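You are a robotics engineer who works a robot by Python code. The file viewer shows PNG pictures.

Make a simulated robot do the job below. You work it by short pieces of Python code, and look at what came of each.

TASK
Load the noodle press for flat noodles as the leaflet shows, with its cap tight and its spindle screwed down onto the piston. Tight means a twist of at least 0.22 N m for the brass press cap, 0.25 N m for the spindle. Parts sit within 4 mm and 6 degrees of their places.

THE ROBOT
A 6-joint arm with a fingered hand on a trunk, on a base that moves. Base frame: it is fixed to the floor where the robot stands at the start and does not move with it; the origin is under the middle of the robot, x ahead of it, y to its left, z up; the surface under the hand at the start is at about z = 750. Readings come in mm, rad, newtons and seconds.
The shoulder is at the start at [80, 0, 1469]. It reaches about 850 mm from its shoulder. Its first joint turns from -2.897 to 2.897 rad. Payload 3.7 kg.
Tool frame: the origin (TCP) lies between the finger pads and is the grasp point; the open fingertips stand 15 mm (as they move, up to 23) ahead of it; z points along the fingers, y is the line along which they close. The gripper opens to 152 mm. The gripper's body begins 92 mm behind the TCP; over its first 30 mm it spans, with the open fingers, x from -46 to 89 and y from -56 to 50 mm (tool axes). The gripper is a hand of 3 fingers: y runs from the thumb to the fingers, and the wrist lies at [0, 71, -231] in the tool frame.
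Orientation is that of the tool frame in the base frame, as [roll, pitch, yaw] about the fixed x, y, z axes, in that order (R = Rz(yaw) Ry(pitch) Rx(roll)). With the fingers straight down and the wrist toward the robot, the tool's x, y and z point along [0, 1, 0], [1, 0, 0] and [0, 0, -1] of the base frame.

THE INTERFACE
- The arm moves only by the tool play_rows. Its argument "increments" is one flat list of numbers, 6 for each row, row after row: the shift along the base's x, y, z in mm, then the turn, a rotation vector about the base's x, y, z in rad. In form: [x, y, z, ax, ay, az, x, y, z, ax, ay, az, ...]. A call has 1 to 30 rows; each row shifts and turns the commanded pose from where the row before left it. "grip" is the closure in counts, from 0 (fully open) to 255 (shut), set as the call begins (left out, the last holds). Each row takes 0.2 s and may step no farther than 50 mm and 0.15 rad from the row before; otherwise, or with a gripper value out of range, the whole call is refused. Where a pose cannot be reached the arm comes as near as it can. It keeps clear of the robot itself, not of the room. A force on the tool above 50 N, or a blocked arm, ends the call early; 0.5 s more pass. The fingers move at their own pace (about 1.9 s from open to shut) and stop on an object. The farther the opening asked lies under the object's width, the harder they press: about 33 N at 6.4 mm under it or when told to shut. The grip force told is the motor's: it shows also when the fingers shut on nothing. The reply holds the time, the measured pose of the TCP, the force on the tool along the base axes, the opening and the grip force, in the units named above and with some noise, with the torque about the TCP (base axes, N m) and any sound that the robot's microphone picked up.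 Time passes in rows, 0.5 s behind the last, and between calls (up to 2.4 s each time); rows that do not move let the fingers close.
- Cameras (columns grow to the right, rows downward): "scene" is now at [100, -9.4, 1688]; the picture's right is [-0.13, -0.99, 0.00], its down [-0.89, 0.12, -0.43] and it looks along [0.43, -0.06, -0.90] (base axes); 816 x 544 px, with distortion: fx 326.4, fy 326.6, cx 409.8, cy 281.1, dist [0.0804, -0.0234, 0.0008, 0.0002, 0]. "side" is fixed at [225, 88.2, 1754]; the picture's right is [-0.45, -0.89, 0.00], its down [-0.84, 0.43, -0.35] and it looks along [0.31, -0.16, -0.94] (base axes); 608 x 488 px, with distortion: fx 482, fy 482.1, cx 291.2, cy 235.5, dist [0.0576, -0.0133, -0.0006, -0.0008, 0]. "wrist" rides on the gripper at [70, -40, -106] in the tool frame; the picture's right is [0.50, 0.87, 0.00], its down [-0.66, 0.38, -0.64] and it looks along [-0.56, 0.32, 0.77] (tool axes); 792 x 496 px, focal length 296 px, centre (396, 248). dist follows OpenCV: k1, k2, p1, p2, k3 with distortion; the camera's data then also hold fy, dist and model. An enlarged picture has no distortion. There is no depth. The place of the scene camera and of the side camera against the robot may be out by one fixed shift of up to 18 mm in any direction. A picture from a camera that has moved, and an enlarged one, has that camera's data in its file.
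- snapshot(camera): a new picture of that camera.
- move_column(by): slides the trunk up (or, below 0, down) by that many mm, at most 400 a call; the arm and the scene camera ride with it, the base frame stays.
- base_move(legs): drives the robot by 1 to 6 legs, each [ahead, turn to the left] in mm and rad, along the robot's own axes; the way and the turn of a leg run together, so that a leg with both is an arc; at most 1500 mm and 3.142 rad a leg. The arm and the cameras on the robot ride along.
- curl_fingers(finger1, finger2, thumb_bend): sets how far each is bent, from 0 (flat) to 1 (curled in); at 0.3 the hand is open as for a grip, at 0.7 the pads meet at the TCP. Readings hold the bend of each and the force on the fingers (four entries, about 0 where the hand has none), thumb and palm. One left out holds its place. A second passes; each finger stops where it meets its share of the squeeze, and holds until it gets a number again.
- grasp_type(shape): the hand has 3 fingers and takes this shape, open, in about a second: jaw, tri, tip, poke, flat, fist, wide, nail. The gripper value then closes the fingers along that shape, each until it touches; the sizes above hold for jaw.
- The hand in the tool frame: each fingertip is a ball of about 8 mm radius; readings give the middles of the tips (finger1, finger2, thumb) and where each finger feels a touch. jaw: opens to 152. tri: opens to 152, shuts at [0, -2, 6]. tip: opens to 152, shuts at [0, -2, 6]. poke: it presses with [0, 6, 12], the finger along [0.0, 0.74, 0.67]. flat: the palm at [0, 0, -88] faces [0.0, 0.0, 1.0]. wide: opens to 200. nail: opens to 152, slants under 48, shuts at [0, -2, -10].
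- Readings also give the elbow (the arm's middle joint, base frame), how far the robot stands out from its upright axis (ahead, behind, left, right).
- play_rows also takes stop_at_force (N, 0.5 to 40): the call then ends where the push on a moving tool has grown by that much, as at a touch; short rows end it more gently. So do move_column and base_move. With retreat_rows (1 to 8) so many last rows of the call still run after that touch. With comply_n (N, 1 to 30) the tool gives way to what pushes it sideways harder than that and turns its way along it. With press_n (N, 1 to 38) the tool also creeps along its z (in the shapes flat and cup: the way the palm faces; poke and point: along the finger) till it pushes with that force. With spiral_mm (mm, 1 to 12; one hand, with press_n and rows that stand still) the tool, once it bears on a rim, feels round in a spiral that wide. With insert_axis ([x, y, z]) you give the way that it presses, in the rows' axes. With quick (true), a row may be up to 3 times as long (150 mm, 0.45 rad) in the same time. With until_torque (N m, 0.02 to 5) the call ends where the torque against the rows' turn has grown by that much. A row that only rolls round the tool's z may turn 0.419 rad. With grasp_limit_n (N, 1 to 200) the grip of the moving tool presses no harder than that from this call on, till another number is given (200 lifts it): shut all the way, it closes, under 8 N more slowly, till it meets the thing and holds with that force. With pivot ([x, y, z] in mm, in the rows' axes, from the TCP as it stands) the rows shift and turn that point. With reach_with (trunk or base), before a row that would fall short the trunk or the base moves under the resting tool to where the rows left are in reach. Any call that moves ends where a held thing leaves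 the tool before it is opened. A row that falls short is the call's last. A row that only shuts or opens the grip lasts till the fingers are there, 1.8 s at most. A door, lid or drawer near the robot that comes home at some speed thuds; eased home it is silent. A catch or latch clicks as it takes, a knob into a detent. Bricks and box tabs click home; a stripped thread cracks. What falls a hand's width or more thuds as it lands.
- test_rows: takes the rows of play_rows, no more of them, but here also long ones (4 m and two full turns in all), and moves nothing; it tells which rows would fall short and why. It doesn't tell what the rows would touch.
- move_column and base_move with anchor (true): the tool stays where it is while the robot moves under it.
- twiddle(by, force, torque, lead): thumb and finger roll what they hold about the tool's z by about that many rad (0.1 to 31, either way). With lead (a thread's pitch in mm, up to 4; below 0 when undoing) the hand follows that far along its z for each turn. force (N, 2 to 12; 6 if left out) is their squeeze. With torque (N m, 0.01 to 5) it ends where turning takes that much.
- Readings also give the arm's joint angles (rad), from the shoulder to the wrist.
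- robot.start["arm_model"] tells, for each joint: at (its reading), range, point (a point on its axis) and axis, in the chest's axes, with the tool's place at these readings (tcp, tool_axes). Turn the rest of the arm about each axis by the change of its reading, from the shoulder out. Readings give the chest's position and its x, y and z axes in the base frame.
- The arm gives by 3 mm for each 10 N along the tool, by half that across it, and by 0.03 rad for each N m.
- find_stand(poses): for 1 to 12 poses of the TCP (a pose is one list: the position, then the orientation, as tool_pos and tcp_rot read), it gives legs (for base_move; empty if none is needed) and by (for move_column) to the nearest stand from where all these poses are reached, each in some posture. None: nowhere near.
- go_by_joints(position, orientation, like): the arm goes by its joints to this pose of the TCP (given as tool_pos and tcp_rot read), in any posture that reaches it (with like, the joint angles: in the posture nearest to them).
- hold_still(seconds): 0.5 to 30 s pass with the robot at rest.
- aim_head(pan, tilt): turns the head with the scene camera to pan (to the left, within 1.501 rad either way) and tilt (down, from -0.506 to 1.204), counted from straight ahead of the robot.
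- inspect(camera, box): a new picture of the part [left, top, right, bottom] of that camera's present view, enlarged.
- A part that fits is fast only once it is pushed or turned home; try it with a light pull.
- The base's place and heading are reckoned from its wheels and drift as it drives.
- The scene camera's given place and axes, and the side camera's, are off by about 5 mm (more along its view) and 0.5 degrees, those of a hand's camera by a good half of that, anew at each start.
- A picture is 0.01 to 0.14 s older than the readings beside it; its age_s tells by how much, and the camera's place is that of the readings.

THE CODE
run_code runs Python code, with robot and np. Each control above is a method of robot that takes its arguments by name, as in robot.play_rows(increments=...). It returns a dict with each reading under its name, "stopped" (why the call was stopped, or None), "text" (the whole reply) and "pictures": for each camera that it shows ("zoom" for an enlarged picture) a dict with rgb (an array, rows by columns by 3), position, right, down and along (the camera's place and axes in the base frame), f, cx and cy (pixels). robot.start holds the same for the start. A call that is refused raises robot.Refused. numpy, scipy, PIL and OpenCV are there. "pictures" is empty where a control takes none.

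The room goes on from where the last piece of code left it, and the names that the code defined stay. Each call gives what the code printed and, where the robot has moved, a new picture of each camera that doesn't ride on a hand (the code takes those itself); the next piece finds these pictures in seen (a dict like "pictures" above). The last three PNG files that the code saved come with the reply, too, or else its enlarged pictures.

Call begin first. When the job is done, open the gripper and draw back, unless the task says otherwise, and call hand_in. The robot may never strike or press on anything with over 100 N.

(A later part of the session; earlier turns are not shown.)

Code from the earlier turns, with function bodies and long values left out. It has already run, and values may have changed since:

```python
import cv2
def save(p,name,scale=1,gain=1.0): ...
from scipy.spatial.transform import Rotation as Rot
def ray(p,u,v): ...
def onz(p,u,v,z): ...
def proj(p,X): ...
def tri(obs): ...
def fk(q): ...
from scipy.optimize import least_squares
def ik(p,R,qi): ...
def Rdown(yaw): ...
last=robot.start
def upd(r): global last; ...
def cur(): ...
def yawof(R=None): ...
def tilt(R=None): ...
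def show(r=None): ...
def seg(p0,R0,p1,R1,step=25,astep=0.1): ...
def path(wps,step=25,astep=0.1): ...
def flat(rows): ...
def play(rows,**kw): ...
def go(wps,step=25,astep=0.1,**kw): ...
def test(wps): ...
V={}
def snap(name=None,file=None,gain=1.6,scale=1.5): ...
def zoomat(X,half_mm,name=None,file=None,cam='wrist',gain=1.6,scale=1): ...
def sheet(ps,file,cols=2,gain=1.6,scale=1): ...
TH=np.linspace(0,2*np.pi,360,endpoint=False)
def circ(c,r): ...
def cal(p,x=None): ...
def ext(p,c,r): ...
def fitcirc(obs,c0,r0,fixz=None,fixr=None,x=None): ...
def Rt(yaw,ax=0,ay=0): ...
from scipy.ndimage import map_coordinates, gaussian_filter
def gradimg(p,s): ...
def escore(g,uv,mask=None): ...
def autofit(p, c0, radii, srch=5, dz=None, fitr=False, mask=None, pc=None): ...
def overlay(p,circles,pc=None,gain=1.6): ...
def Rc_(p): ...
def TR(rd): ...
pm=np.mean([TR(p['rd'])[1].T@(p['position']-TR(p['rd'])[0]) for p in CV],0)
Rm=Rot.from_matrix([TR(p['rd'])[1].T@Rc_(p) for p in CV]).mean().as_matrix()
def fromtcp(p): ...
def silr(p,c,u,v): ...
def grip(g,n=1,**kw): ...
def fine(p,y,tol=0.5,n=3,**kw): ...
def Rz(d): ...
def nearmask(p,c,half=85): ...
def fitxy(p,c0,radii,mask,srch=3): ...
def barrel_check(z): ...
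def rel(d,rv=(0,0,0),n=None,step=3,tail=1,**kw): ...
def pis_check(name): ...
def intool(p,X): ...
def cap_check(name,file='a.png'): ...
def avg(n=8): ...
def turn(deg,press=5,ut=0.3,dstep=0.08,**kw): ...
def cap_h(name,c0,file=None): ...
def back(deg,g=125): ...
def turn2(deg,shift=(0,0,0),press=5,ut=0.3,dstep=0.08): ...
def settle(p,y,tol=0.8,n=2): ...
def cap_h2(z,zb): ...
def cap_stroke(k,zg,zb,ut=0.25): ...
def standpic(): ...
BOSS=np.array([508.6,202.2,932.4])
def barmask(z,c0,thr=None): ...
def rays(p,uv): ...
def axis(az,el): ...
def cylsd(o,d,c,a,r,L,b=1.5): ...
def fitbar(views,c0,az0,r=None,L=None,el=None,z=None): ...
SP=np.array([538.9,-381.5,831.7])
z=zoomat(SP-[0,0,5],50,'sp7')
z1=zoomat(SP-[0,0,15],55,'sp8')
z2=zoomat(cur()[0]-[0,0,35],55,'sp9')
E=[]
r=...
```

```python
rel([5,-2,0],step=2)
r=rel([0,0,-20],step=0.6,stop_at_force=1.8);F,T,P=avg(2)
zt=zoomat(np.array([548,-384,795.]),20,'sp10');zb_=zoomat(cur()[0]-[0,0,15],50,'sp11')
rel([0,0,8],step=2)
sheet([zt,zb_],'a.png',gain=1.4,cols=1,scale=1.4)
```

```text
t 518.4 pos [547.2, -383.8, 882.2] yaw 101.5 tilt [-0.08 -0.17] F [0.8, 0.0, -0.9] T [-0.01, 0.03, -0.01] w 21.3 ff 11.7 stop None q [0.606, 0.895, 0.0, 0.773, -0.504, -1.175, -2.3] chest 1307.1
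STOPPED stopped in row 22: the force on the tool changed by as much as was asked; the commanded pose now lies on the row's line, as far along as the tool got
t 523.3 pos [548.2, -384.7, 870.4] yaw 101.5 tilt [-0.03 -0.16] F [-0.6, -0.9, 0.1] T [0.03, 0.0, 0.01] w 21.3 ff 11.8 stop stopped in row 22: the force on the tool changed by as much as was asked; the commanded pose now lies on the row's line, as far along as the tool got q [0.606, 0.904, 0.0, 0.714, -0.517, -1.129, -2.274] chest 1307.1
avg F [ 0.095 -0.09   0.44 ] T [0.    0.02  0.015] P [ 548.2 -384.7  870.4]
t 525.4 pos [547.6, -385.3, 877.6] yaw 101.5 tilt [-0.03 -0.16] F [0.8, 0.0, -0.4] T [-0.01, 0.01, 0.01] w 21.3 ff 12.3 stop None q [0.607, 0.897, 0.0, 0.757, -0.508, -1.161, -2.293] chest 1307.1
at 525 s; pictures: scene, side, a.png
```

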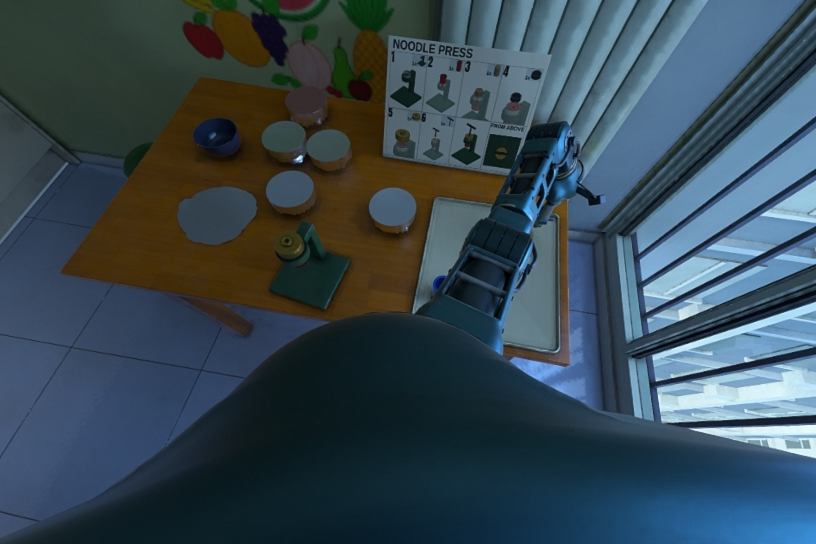

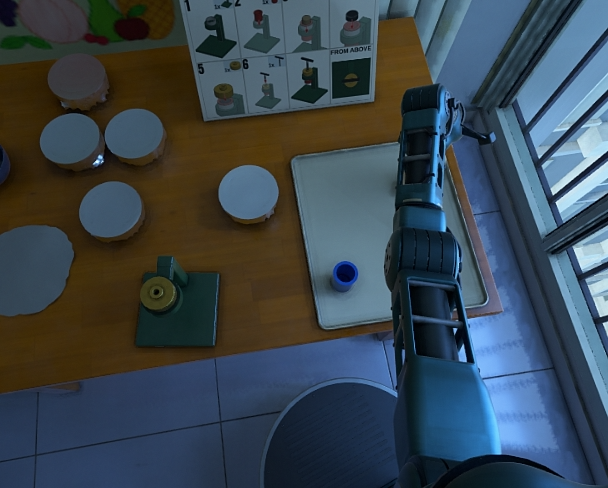

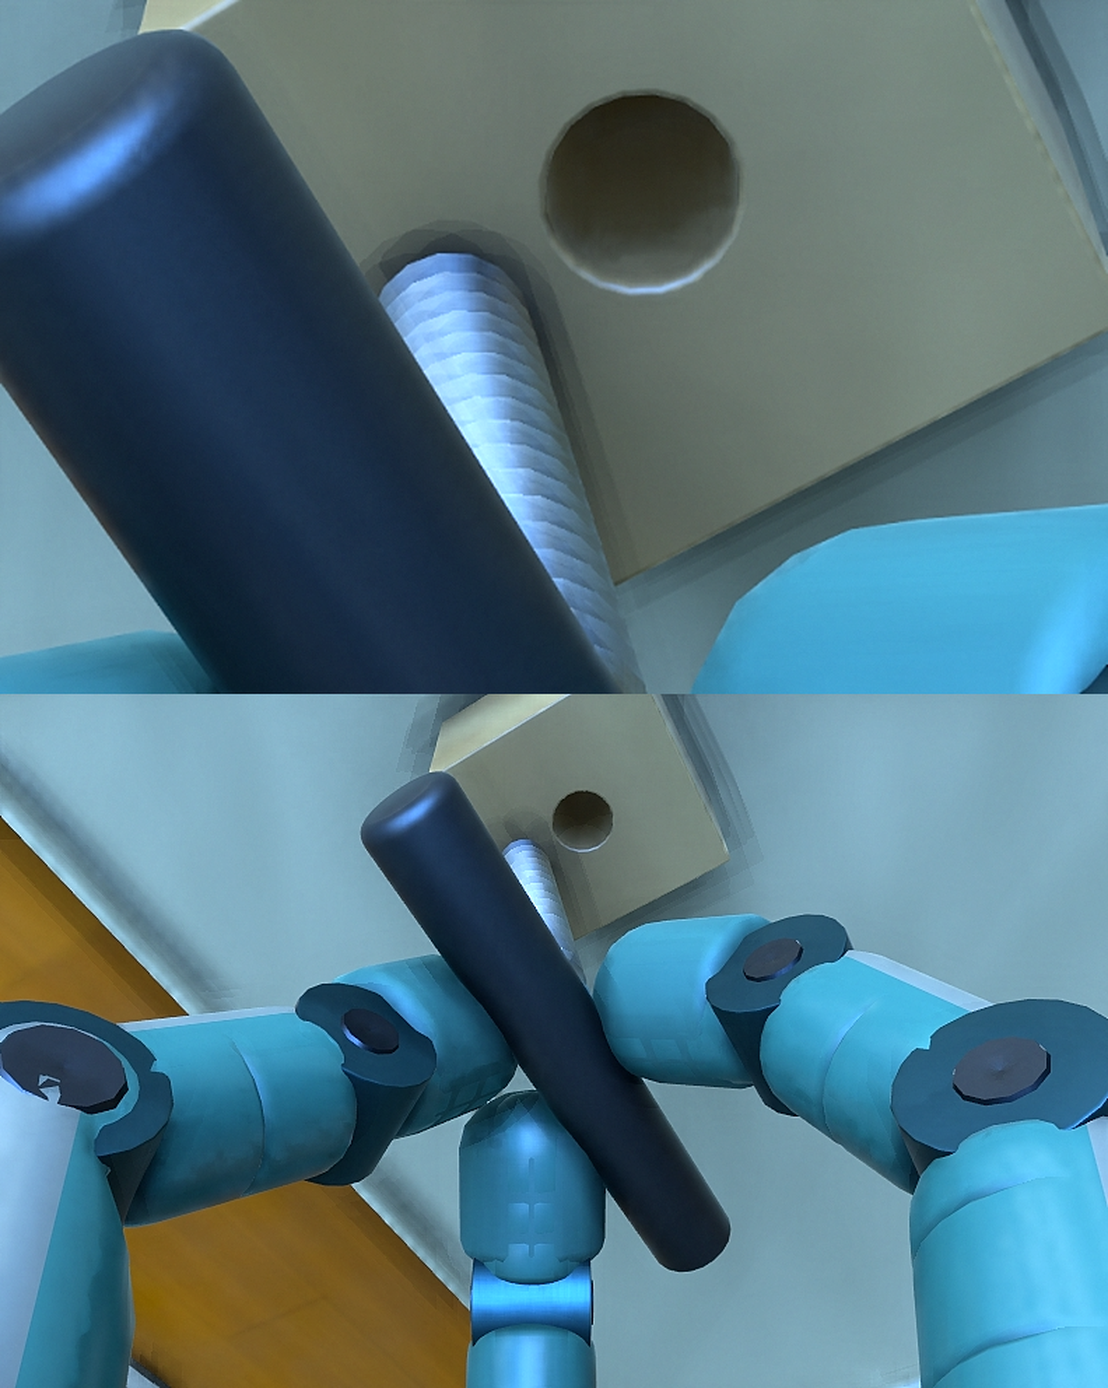

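```python
pts=np.array([(381,293),(410,265),(440,254),(470,254),(500,270),(520,298)])/1.4
def tipfit(z,pts,zz,r=None):
    P=np.array([onz(cal(z),u,v,zz) for u,v in pts])
    s=least_squares(lambda v:np.r_[np.linalg.norm(P[:,:2]-v[:2],axis=1)-(r or v[2]),1e-3*(v[2]-5)],np.r_[P[:,:2].mean(0)+3*cal(z)['along'][:2],5]);return np.r_[s.x[:2],zz],s.x[2],s.fun
print(tipfit(zt,pts,788.5));T_,_,_=tipfit(zt,pts,788.5,4.8);print(T_,intool(zt,T_))
b=(zb_,barmask(zb_,np.array([544,-383.5,867])))
for kw in (dict(),dict(z=867.0),dict(z=867,el=0)):
    rb=fitbar([b],np.array([544,-383.5,867]),71,r=6,L=39.8,**kw);print(rb,intool(zb_,rb[0]))
rb=fitbar([b],np.array([544,-383.5,867]),71,r=6,L=39.8,z=867.0)
d=T_-rb[0];print(d,np.linalg.norm(d),d@axis(np.radians(71.5),0),d@axis(np.radians(-18.5),0))
# right silhouette of the shaft
for u,v in ((540,345),(580,470),(612,575),(626,640)):
    o,dd=ray(cal(zt),u/1.4,v/1.4);n=np.cross(dd,d);n/=np.linalg.norm(n);print((o-T_)@n)
```

```text
(array([ 552.145, -384.838,  788.5  ]), np.float64(4.603443132145421), array([ 0.055, -0.083, -0.042,  0.083,  0.034, -0.047, -0.   ]))
[ 552.333 -384.685  788.5  ] [-4.184 -1.363 81.51 ]
(array([ 502.895, -409.115,  929.919]), np.float64(78.73616514646189), np.float64(-53.79795803887043), 6, 39.8, np.float64(1.1792463473193482)) [ 49.647 -15.516 -59.692]
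(array([ 542.731, -399.942,  867.   ]), np.float64(849.4467710589506), np.float64(-11.272498900830836), 6, 39.8, np.float64(8.902932705139104)) [  8.571 -14.497   3.081]
(array([ 543.599, -404.15 ,  867.   ]), np.float64(133.17463419092658), np.float64(0.0), 6, 39.8, np.float64(9.905364771205443)) [  8.574 -18.793   3.089]
[  9.602  15.257 -78.5  ] 80.54331546390858 17.51543191728747 4.26442383793673
5.420871576121733
9.314067669911331
11.793274729023222
12.827891316201642
at 525 s; pictures: none, as the robot has not moved
```

```python
def barsil(p,c,a,r=6,L=40,b=1.5):
    e1=np.cross(a,[0,0,1.]);e1/=np.linalg.norm(e1);e2=np.cross(a,e1);th=TH[::5,None];X=[]
    for s in(-1,1):
        for ph in np.linspace(0,np.pi/2,4):
            X.append(c+s*a*(L-b+b*np.sin(ph))+(r-b+b*np.cos(ph))*(np.cos(th)*e1+np.sin(th)*e2))
    h=cv2.convexHull(proj(p,np.vstack(X)).astype(np.float32))[:,0,:];h=np.vstack([h,h[:1]])
    s=np.r_[0,np.cumsum(np.linalg.norm(np.diff(h,axis=0),axis=1))];t=np.arange(0,s[-1],6)
    return np.stack([np.interp(t,s,h[:,0]),np.interp(t,s,h[:,1])],1)
def baredges(z,c,az,el=0,w=14):
    uv=barsil(cal(z),c,axis(np.radians(az),np.radians(el)))
    t=np.roll(uv,-1,0)-np.roll(uv,1,0);n=np.stack([t[:,1],-t[:,0]],1);n/=np.linalg.norm(n,axis=1)[:,None]
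    if ((uv-uv.mean(0))*n).sum()<0: n=-n
    g=cv2.GaussianBlur(z['rgb'].astype(np.float32),(0,0),0.8);s=np.arange(-w,w+.1,0.5);out=[]
    for q,m in zip(uv,n):
        P=q+s[:,None]*m
        if P.min()<2 or P[:,0].max()>g.shape[1]-3 or P[:,1].max()>g.shape[0]-3: continue
        pr=np.stack([map_coordinates(g[...,k],[P[:,1],P[:,0]],order=1) for k in range(3)],1)
        d=np.gradient(pr[:,0]+pr[:,1])
        k=np.argmax(d)
        if 3<k<len(s)-4 and d[k]>4: out.append(P[k])
    return np.array(out)
def barfit2(z,c,az,el=0,file=None,**kw):
    for w in (16,6):
        e=baredges(z,c,az,el,w);rb=fitbar([(z,e)],c,az,**dict(dict(r=6,L=40),**kw));c,az,el=rb[:3]
    if file:
        a=np.clip(z['rgb']*1.6,0,255).astype(np.uint8).copy()
        for u,v in barsil(cal(z),c,axis(np.radians(az),np.radians(el))): cv2.circle(a,(int(round(u)),int(round(v))),1,(255,255,0),-1)
        save(a,file,1.4)
    return rb
for k in ('sp3','sp4','sp5','sp6'): print(k,barfit2(V[k],SP,71.5))
for kw in (dict(),dict(z=867.0),dict(z=867,el=0)):
    rb=barfit2(zb_,np.array([544,-383.,867]),71.5,file='a.png',**kw);print(rb,intool(zb_,rb[0]))
    d=T_-rb[0];print('  ',d,np.linalg.norm(d),d@axis(np.radians(71.5),0),d@axis(np.radians(-18.5),0))
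    print('  ',[round((lambda o,dd:(o-T_)@(np.cross(dd,d)/np.linalg.norm(np.cross(dd,d))))(*ray(cal(zt),u/1.4,v/1.4)),2) for u,v in ((540,345),(580,470),(612,575))])
```

```text
sp3 (array([ 532.76 , -380.598,  839.763]), np.float64(64.52820822877644), np.float64(-10.004033379012007), 6, 40, np.float64(0.1747614683779189))
sp4 (array([ 538.183, -384.697,  838.659]), np.float64(71.24089507609459), np.float64(-5.296892801366607), 6, 40, np.float64(0.1111111092066908))
sp5 (array([ 535.696, -381.765,  838.395]), np.float64(69.68195991387128), np.float64(-6.208317477554167), 6, 40, np.float64(0.12168761483574309))
sp6 (array([ 537.23 , -382.133,  837.28 ]), np.float64(69.77595335250001), np.float64(-5.228181580355687), 6, 40, np.float64(0.11908834400994603))
(array([ 540.143, -384.326,  870.726]), np.float64(69.9273103328841), np.float64(-3.4473650904636854), 6, 40, np.float64(0.17504061315150604)) [ 7.952  1.314 -0.675]
   [ 12.191  -0.36  -82.226] 83.12552913966456 3.527109525830055 11.674833384212281
   [np.float64(4.84), np.float64(4.78), np.float64(4.67)]
Traceback (most recent call last):
  File "code75", line 33, in <module>
    rb=barfit2(zb_,np.array([544,-383.,867]),71.5,file='a.png',**kw);print(rb,intool(zb_,rb[0]))
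TypeError: barfit2() got multiple values for argument 'z'
at 525 s; pictures: a.png
```

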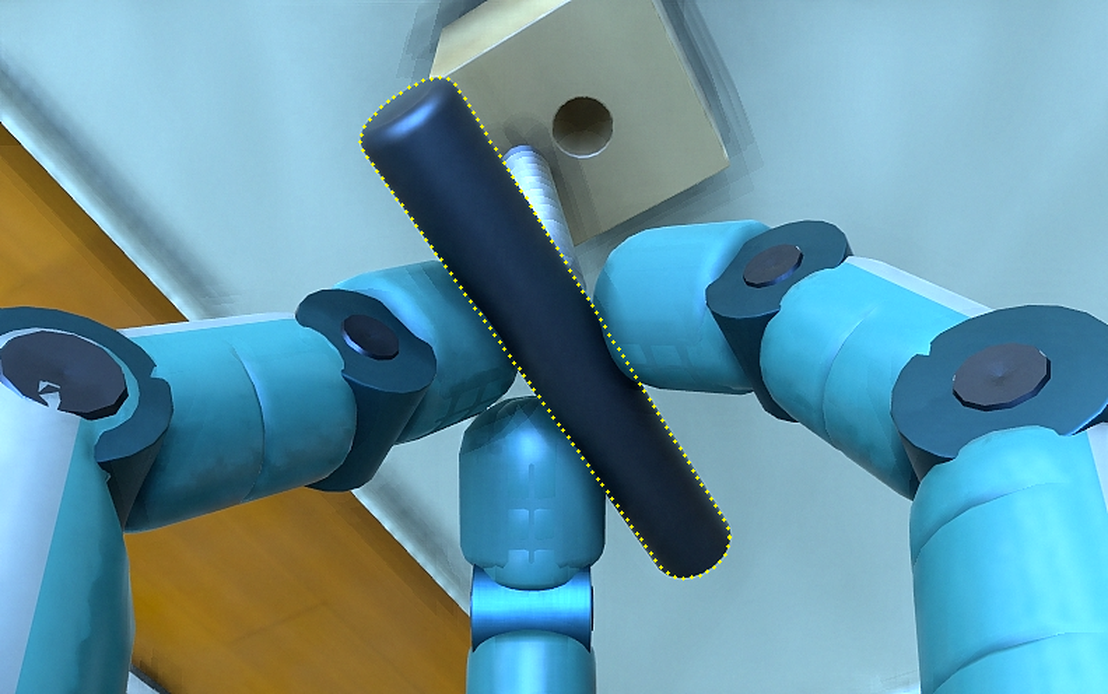

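```python
BV=[(V[k],baredges(V[k],SP,71.5,0,14)) for k in ('sp1','sp2','sp3','sp4','sp5','sp6')]
res_=fitbar(BV,SP,71.5);print(res_);RBAR,LBAR=res_[3],res_[4]
def barfit2(im,c,az,el0=0,file=None,**kw):
    el=el0
    for w in (16,6):
        e=baredges(im,c,az,el,w);rb=fitbar([(im,e)],c,az,**dict(dict(r=RBAR,L=LBAR),**kw));c,az,el=rb[:3]
    if file:
        a=np.clip(im['rgb']*1.6,0,255).astype(np.uint8).copy()
        for u,v in barsil(cal(im),c,axis(np.radians(az),np.radians(el)),RBAR,LBAR): cv2.circle(a,(int(round(u)),int(round(v))),1,(255,255,0),-1)
        save(a,file,1.4)
    return rb
for k in ('sp3','sp4','sp5','sp6'): print(k,barfit2(V[k],SP,71.5))
for kw in (dict(),dict(z=867.0),dict(z=867,el=0)):
    rb=barfit2(zb_,np.array([544,-383.,867]),71.5,**kw);print(rb,intool(zb_,rb[0]))
    d=T_-rb[0];print('  ',d,np.linalg.norm(d),d@axis(np.radians(71.5),0),d@axis(np.radians(-18.5),0))
    print('  ',[round((lambda o,dd:(o-T_)@(np.cross(dd,d)/np.linalg.norm(np.cross(dd,d))))(*ray(cal(zt),u/1.4,v/1.4)),2) for u,v in ((540,345),(580,470),(612,575))])
```

```text
(array([ 539.31 , -381.333,  830.989]), np.float64(71.77861970636734), np.float64(0.8307920922031986), np.float64(6.43415722318912), np.float64(39.82737453640772), np.float64(0.7250533115795843))
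sp3 (array([ 537.852, -382.238,  831.996]), np.float64(71.88802936196107), np.float64(0.5825937583568546), np.float64(6.43415722318912), np.float64(39.82737453640772), np.float64(0.04597966287974465))
sp4 (array([ 539.663, -381.864,  829.974]), np.float64(71.64273308137935), np.float64(1.914144382902001), np.float64(6.43415722318912), np.float64(39.82737453640772), np.float64(0.061877446892219155))
sp5 (array([ 538.565, -380.214,  830.534]), np.float64(71.72647364011083), np.float64(0.9585893302809185), np.float64(6.43415722318912), np.float64(39.82737453640772), np.float64(0.06854409623535739))
sp6 (array([ 539.935, -380.73 ,  830.976]), np.float64(71.70206867537834), np.float64(0.55333274969271), np.float64(6.43415722318912), np.float64(39.82737453640772), np.float64(0.052571237557095196))
(array([ 542.654, -382.996,  864.589]), np.float64(71.76408240297921), np.float64(2.517317653115426), np.float64(6.43415722318912), np.float64(39.82737453640772), np.float64(0.24382369769540105)) [5.202 2.118 5.451]
   [  9.679  -1.689 -76.089] 76.72088018577399 1.4693063568639018 9.714602799736735
   [np.float64(4.9), np.float64(5.01), np.float64(5.02)]
(array([ 541.687, -383.485,  867.   ]), np.float64(70.94347555907652), np.float64(-0.12861095247355536), np.float64(6.43415722318912), np.float64(39.82737453640772), np.float64(0.1881961859091884)) [6.257 1.831 3.044]
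   [ 10.646  -1.2   -78.5  ] 79.2276910193527 2.2400919271427235 10.476593550194238
   [np.float64(4.87), np.float64(4.92), np.float64(4.88)]
(array([ 541.683, -383.499,  867.   ]), np.float64(70.97972885615614), np.float64(0.0), np.float64(6.43415722318912), np.float64(39.82737453640772), np.float64(0.18203365325586038)) [6.264 1.818 3.044]
   [ 10.651  -1.186 -78.5  ] 79.22810497708731 2.254443577567992 10.476645570788852
   [np.float64(4.87), np.float64(4.92), np.float64(4.88)]
at 525 s; pictures: none, as the robot has not moved
```

```python
RBAR,LBAR=6.48,39.9
Bt=np.array([5.6,2.0,4.3]);Tt=np.array([-4.2,-1.4,81.7])
def upright(yaw,Bt=None,Tt_=None):
    s=(Tt if Tt_ is None else Tt_)-(globals()['Bt'] if Bt is None else Bt);s=s/np.linalg.norm(s)
    R=Rdown(np.radians(yaw));v=R@s;ax=np.cross(v,[0,0,-1.]);an=np.arcsin(np.linalg.norm(ax))
    return Rot.from_rotvec(ax/np.linalg.norm(ax)*an).as_matrix()@R
for zt_ in (945,928):
    q=np.array([-0.5,0.4,0,1.5,-0.3,-1.3,-2.8])
    for y in range(200,70,-10):
        R=upright(y);p=np.r_[BOSS[:2],zt_]-R@Tt
        q,e=ik(p-[0,0,1477],R,q);print(zt_,y,p.round(1),q,round(e,3))
```

```text
945 200 [ 508.6  208.7 1026.6] [-0.542  0.413  0.     1.595 -0.234 -1.38  -3.002] 0.024
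945 190 [ 509.7  208.6 1026.6] [-0.556  0.438  0.     1.555 -0.327 -1.411 -2.851] 0.0
945 180 [ 510.8  208.3 1026.6] [-0.57   0.468  0.     1.505 -0.427 -1.455 -2.681] 0.0
945 170 [ 511.8  207.8 1026.6] [-0.58   0.501  0.     1.447 -0.511 -1.51  -2.517] 0.0
945 160 [ 512.7  207.2 1026.6] [-0.585  0.537  0.     1.383 -0.58  -1.574 -2.359] 0.0
945 150 [ 513.5  206.4 1026.6] [-0.585  0.575  0.     1.315 -0.631 -1.642 -2.206] 0.0
945 140 [ 514.2  205.5 1026.6] [-0.581  0.614  0.     1.243 -0.666 -1.715 -2.056] 0.0
945 130 [ 514.7  204.5 1026.6] [-0.573  0.653  0.     1.169 -0.683 -1.788 -1.906] 0.0
945 120 [ 515.   203.4 1026.6] [-0.561  0.692  0.     1.094 -0.683 -1.861 -1.756] 0.0
945 110 [ 515.1  202.2 1026.6] [-0.547  0.729  0.     1.022 -0.666 -1.932 -1.603] 0.0
945 100 [ 515.   201.1 1026.6] [-0.531  0.764  0.     0.953 -0.631 -1.999 -1.447] 0.0
945 90 [ 514.7  200.  1026.6] [-0.511  0.872  0.     0.712 -0.566 -2.007 -1.268] 0.068
945 80 [ 514.2  199.  1026.6] [-0.491  0.978  0.     0.478 -0.479 -2.007 -1.052] 0.089
928 200 [ 508.6  208.7 1009.6] [-0.54   0.399  0.     1.552 -0.228 -1.324 -3.002] 0.011
928 190 [ 509.7  208.6 1009.6] [-0.556  0.425  0.     1.511 -0.331 -1.356 -2.832] 0.0
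928 180 [ 510.8  208.3 1009.6] [-0.57   0.455  0.     1.46  -0.43  -1.403 -2.657] 0.0
928 170 [ 511.8  207.8 1009.6] [-0.58   0.489  0.     1.401 -0.514 -1.46  -2.489] 0.0
928 160 [ 512.7  207.2 1009.6] [-0.585  0.527  0.     1.336 -0.58  -1.525 -2.328] 0.0
928 150 [ 513.5  206.4 1009.6] [-0.585  0.566  0.     1.265 -0.63  -1.596 -2.172] 0.0
928 140 [ 514.2  205.5 1009.6] [-0.581  0.606  0.     1.191 -0.661 -1.668 -2.019] 0.0
928 130 [ 514.7  204.5 1009.6] [-0.573  0.647  0.     1.114 -0.676 -1.742 -1.868] 0.0
928 120 [ 515.   203.4 1009.6] [-0.561  0.688  0.     1.036 -0.672 -1.813 -1.716] 0.0
928 110 [ 515.1  202.2 1009.6] [-0.547  0.728  0.     0.96  -0.652 -1.882 -1.562] 0.0
928 100 [ 515.   201.1 1009.6] [-0.531  0.765  0.     0.886 -0.615 -1.946 -1.405] 0.0
928 90 [ 514.7  200.  1009.6] [-0.512  0.799  0.     0.819 -0.561 -2.004 -1.244] 0.0
928 80 [ 514.2  199.  1009.6] [-0.491  0.895  0.     0.607 -0.481 -2.007 -1.056] 0.042
at 525 s; pictures: none, as the robot has not moved
```

```python
go([((535,-370,885),upright(101.5))],step=8,astep=0.04)
show(upd(robot.move_column(by=170)))
R=upright(192);p=np.r_[BOSS[:2],BOSS[2]+12]-R@Tt
wps=[((540,-50,1055),upright(130)),(p+[0,0,22],upright(165)),(p+[0,0,15],R)]
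test(wps)
go(wps,step=25,astep=0.08)
go([(p,R)],step=3,stop_at_force=2);upd(robot.hold_still(seconds=0.5))
z1=zoomat(BOSS+[0,0,4],22,'i1');z2=zoomat(cur()[0]-[0,0,25],55,'i1b')
sheet([z1,z2],'a.png',gain=2,cols=1,scale=1.4);print(last['fingertips'],last['finger forces'])
```

```text
t 526.6 pos [535.2, -369.7, 887.3] yaw 101.4 tilt [-7.17  1.13] F [-0.3, -0.1, -0.2] T [-0.03, 0.04, 0.01] w 21.3 ff 11.6 stop None q [0.574, 0.944, 0.0, 0.695, -0.552, -1.262, -2.321] chest 1307.1
t 529.1 pos [536.1, -369.9, 1055.3] yaw 101.4 tilt [-7.17  1.13] F [0.4, -1.1, -0.9] T [0.01, 0.02, 0.04] w 21.4 ff 12.1 stop None q [0.574, 0.946, 0.0, 0.693, -0.552, -1.26, -2.321] chest 1476.5
every row is in reach
fingertips at the last pose, as now bent (base frame): [[503.0, 191.0, 1040.0], [501.0, 218.0, 1039.0], [519.0, 211.0, 1039.0]]
t 535.5 pos [508.3, 209.2, 1042.4] yaw -167.9 tilt [-1.03 -7.94] F [-0.1, -0.4, -0.8] T [0.02, 0.02, -0.03] w 21.3 ff 12.1 stop None q [-0.557, 0.452, 0.0, 1.597, -0.311, -1.459, -2.904] chest 1476.6
t 537.0 pos [509.2, 209.6, 1026.5] yaw -168.2 tilt [-0.94 -7.5 ] F [-0.4, -0.5, -0.9] T [0.01, -0.03, -0.03] w 21.3 ff 11.9 stop None q [-0.552, 0.435, 0.0, 1.564, -0.304, -1.405, -2.885] chest 1476.6
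[[16.7, 8.9, 5.1], [-9.0, 4.7, 1.9], [-0.4, -11.0, 3.1]] [9.5, 5.1, 0.1, 0.0, 4.8, 0.0]
at 538 s; pictures: scene, side, a.png
```

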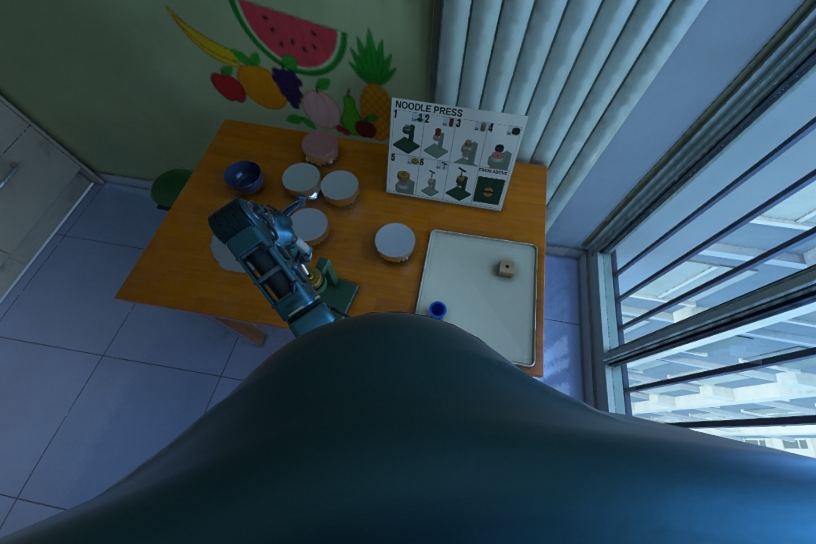

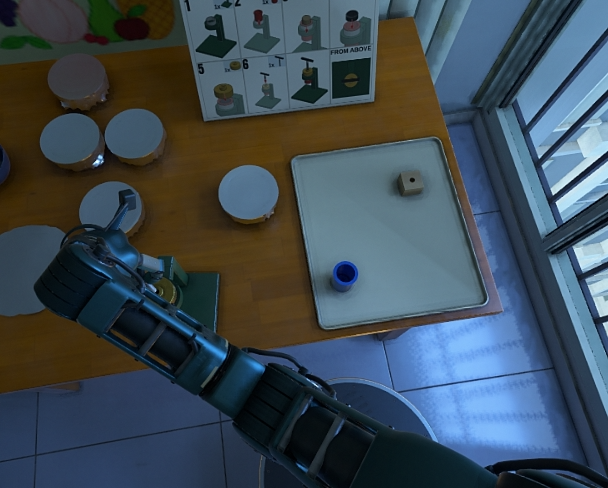

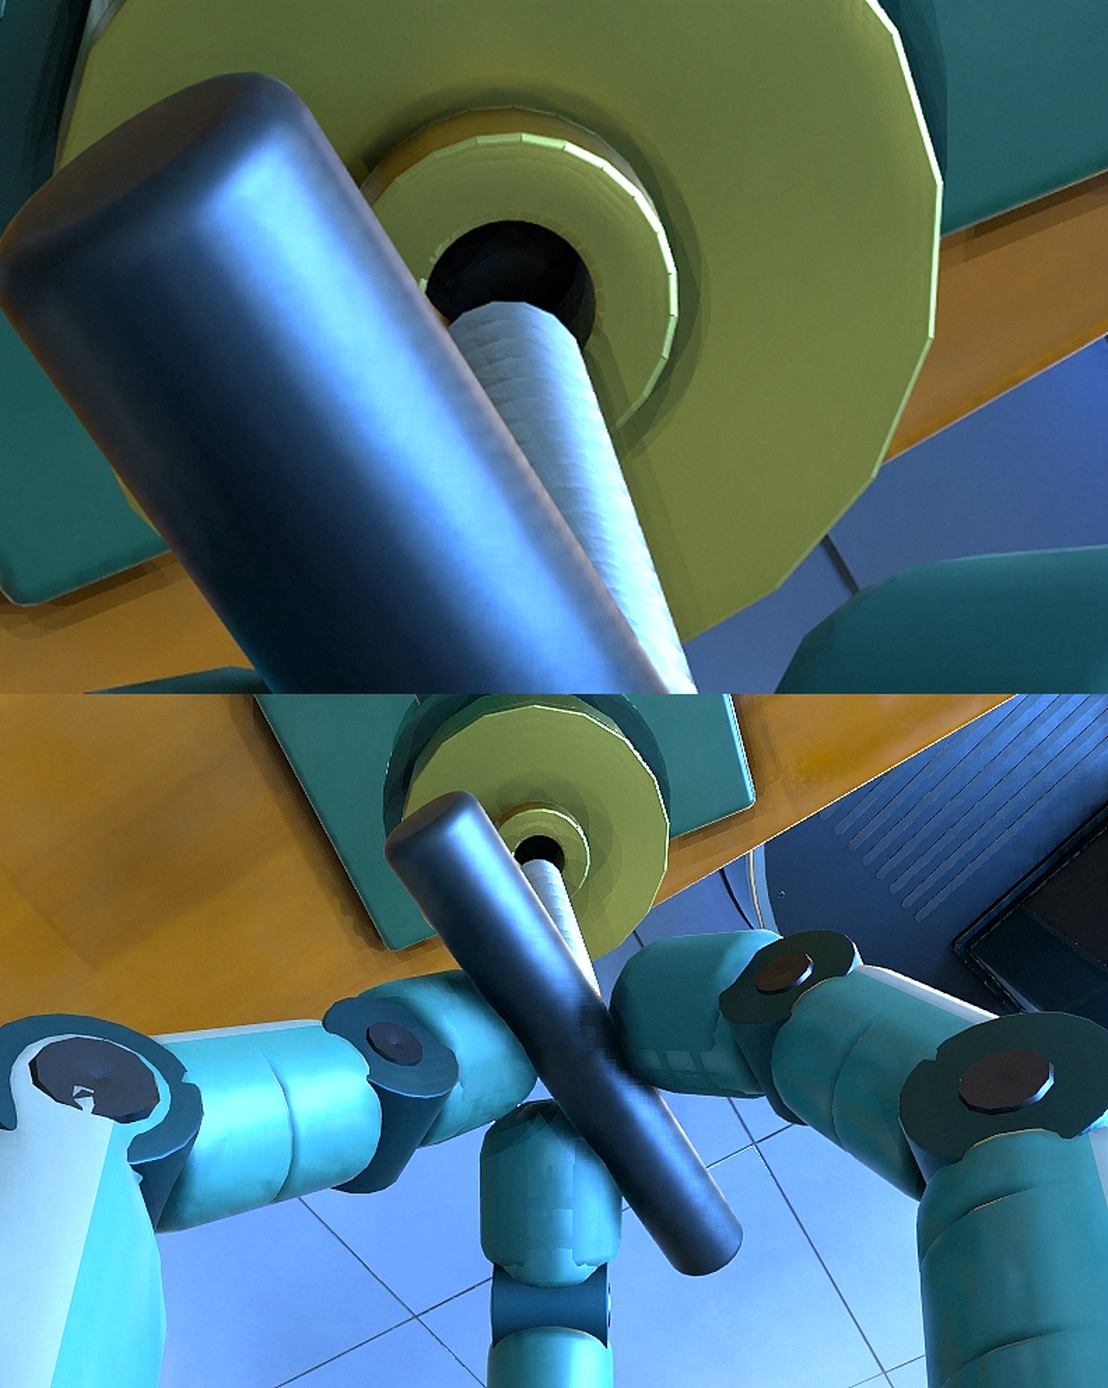

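```python
def fromtool(p,Xt):
    return np.array(p['position'])+Rc_(p)@(Rm.T@(np.array(Xt)-pm))
def tipcheck(z,file='a.png'):
    Tp=fromtool(z,Tt)
    th0=np.arctan2(*(cal(z)['position']-Tp)[[1,0]])
    def m(a,b): 
        d=np.degrees((TH-th0+np.pi)%(2*np.pi)-np.pi);return (d>a)&(d<b)
    tp,s=fitxy(z,Tp,[(4.7,0)],m(-55,55),srch=2)
    h,s2=fitxy(z,BOSS,[(10.8,0),(5.5,0)],m(-80,80) if True else None,srch=2.5)
    print('pred tip',Tp,'tip',tp,'intool',intool(z,tp),round(s,1),'hole',h,round(s2,1),'move',(h-tp)[:2])
    save(overlay(z,[(tp,4.7),(h,5.5),(h,10.8)],gain=1.8),file,1.4)
    return tp,h
tp,h=tipcheck(z1)
```

```text
pred tip [508.832 201.624 944.646] tip [509.212 202.717 944.646] intool [-5.164 -2.002 81.554] 5.0 hole [508.603 201.596 932.4  ] 8.8 move [-0.609 -1.121]
at 538 s; pictures: a.png
```

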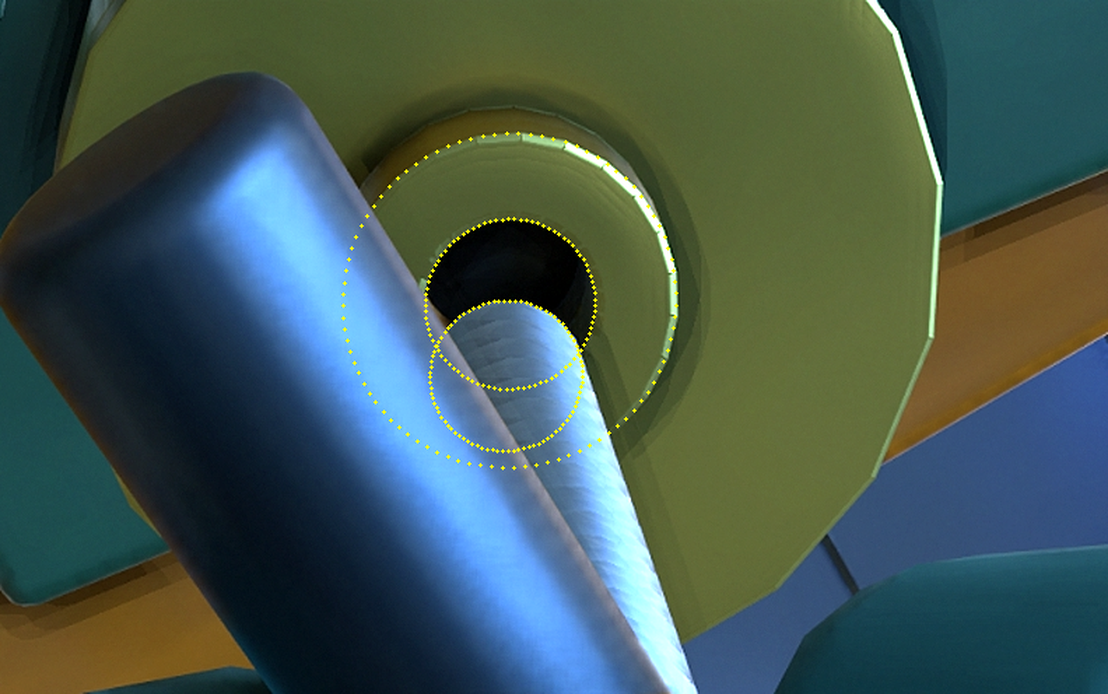

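```python
Tt=np.array([-5.2,-2.0,81.6])
p0,R0=cur();R1=upright(191.8);rv=Rot.from_matrix(R1@R0.T).as_rotvec()
d=np.r_[(h-tp)[:2],-9.5]+R0@Tt-R1@Tt
print(d,np.degrees(rv))
rel(d,rv,step=1.5,stop_at_force=2)
z1=zoomat(BOSS+[0,0,2],22,'i2');tp,h=tipcheck(z1)
```

```text
[-0.171  0.101 -9.591] [-0.86   0.286 -0.305]
t 539.3 pos [508.8, 207.7, 1016.5] yaw -168.6 tilt [-1.25 -8.48] F [1.4, 0.3, -0.5] T [-0.02, -0.01, -0.02] w 21.3 ff 12.1 stop None q [-0.56, 0.433, 0.0, 1.525, -0.326, -1.382, -2.868] chest 1476.6
pred tip [507.833 202.413 935.086] tip [507.825 202.432 935.086] intool [-5.241 -2.007 81.611] 5.1 hole [507.932 202.694 932.4  ] 7.6 move [0.107 0.262]
at 539 s; pictures: scene, side, a.png
```

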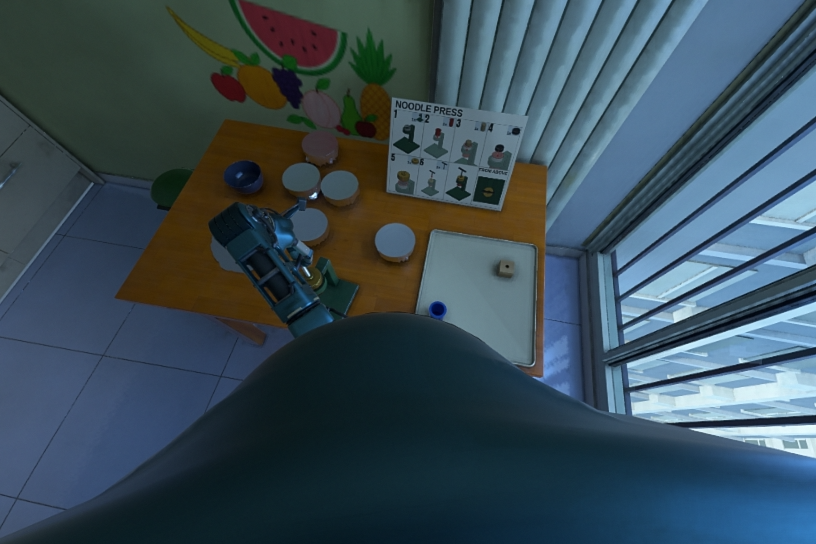

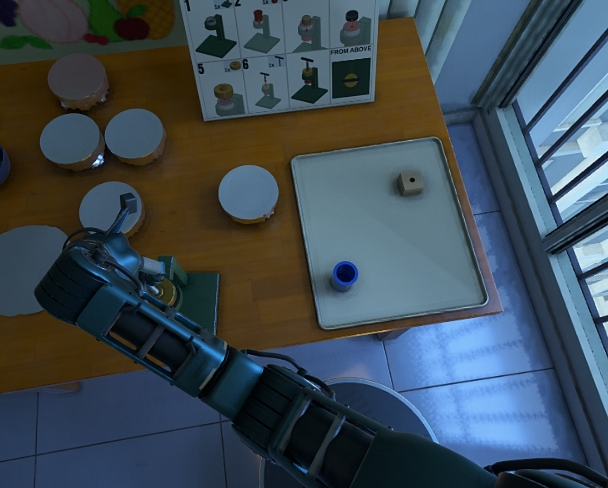

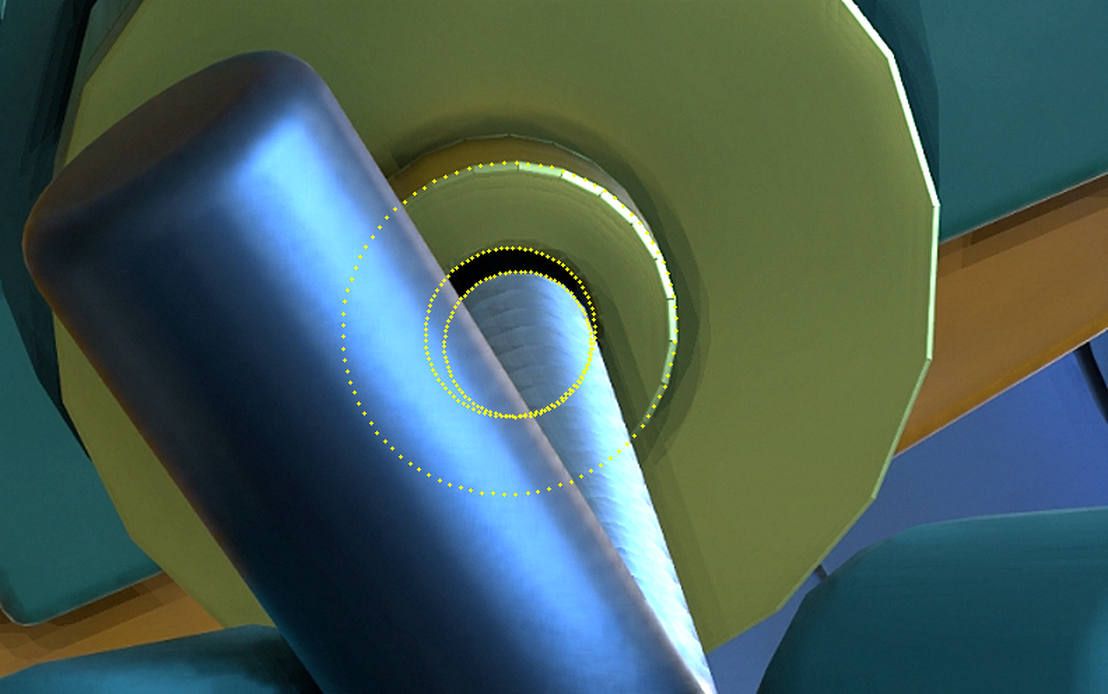

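```python
r=rel([0.1,0.2,-14],step=0.6,stop_at_force=2.5);F,T,P=avg(2)
z1=zoomat(BOSS+[0,0,2],22,'i3');print(fromtool(z1,Tt),P+cur()[1]@Tt);save(z1,'a.png',1.4,1.8)
```

```text
STOPPED stopped in row 7: the force on the tool changed by as much as was asked; the commanded pose now lies on the row's line, as far along as the tool got
t 541.2 pos [509.7, 209.0, 1015.4] yaw -168.6 tilt [-1.25 -8.48] F [0.1, 0.1, 0.1] T [-0.02, -0.01, 0.01] w 21.3 ff 11.9 stop stopped in row 7: the force on the tool changed by as much as was asked; the commanded pose now lies on the row's line, as far along as the tool got q [-0.562, 0.435, 0.0, 1.517, -0.328, -1.374, -2.864] chest 1476.6
avg F [0.13  0.885 0.24 ] T [-0.005  0.005 -0.01 ] P [ 509.75  208.9  1015.4 ]
[508.613 201.831 934.355] [508.877 202.263 933.884]
at 542 s; pictures: scene, side, a.png
```

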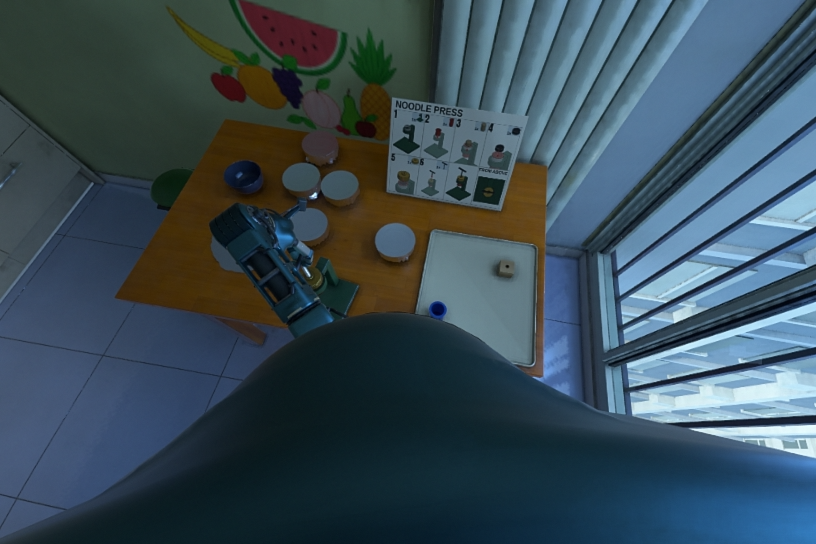

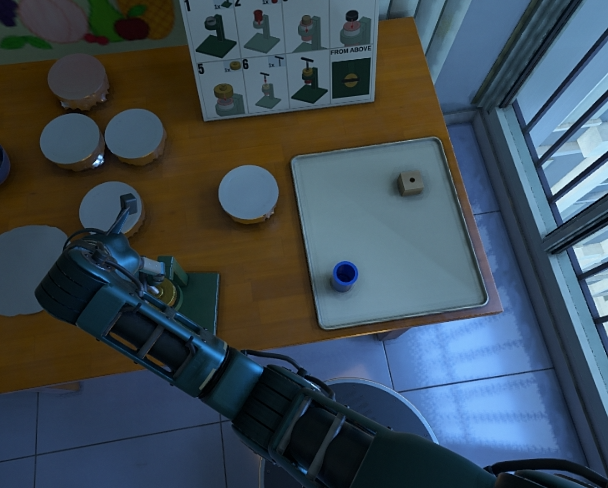

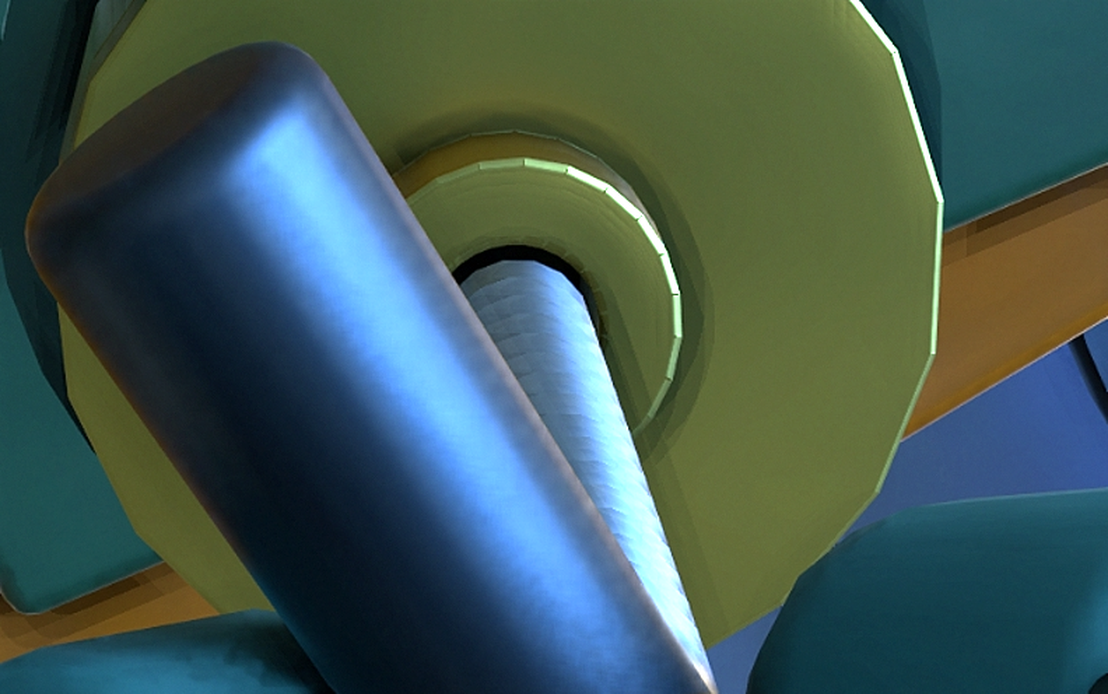

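```python
BOSS[2]=933.5
rel([0,0,2],step=0.7)
z1=zoomat(BOSS+[0,0,2],22,'i4');tp,h=tipcheck(z1,'b.png')
dd=(h-tp)[:2]
rel([dd[0],dd[1],0])
z1=zoomat(BOSS+[0,0,2],22,'i5');tp,h=tipcheck(z1,'a.png')
```

```text
t 543.5 pos [509.8, 208.8, 1014.9] yaw -168.6 tilt [-1.26 -8.42] F [-0.5, 2.6, -2.0] T [0.03, 0.0, 0.0] w 20.4 ff 11.6 stop None q [-0.56, 0.433, 0.0, 1.522, -0.325, -1.377, -2.866] chest 1477.5
pred tip [508.033 201.675 934.062] tip [507.986 201.545 934.062] intool [-5.087 -1.938 81.634] 4.8 hole [507.986 201.548 933.5  ] 7.8 move [0.    0.004]
t 544.1 pos [509.9, 208.8, 1014.6] yaw -168.7 tilt [-1.36 -8.55] F [0.5, 2.5, -2.0] T [-0.01, 0.02, 0.01] w 20.8 ff 12.1 stop None q [-0.56, 0.433, 0.0, 1.522, -0.326, -1.377, -2.866] chest 1477.5
pred tip [508.038 201.599 933.779] tip [507.904 201.529 933.779] intool [-5.154 -1.858 81.62 ] 4.8 hole [507.99  201.494 933.5  ] 7.7 move [ 0.086 -0.035]
at 544 s; pictures: scene, side, b.png, a.png
```

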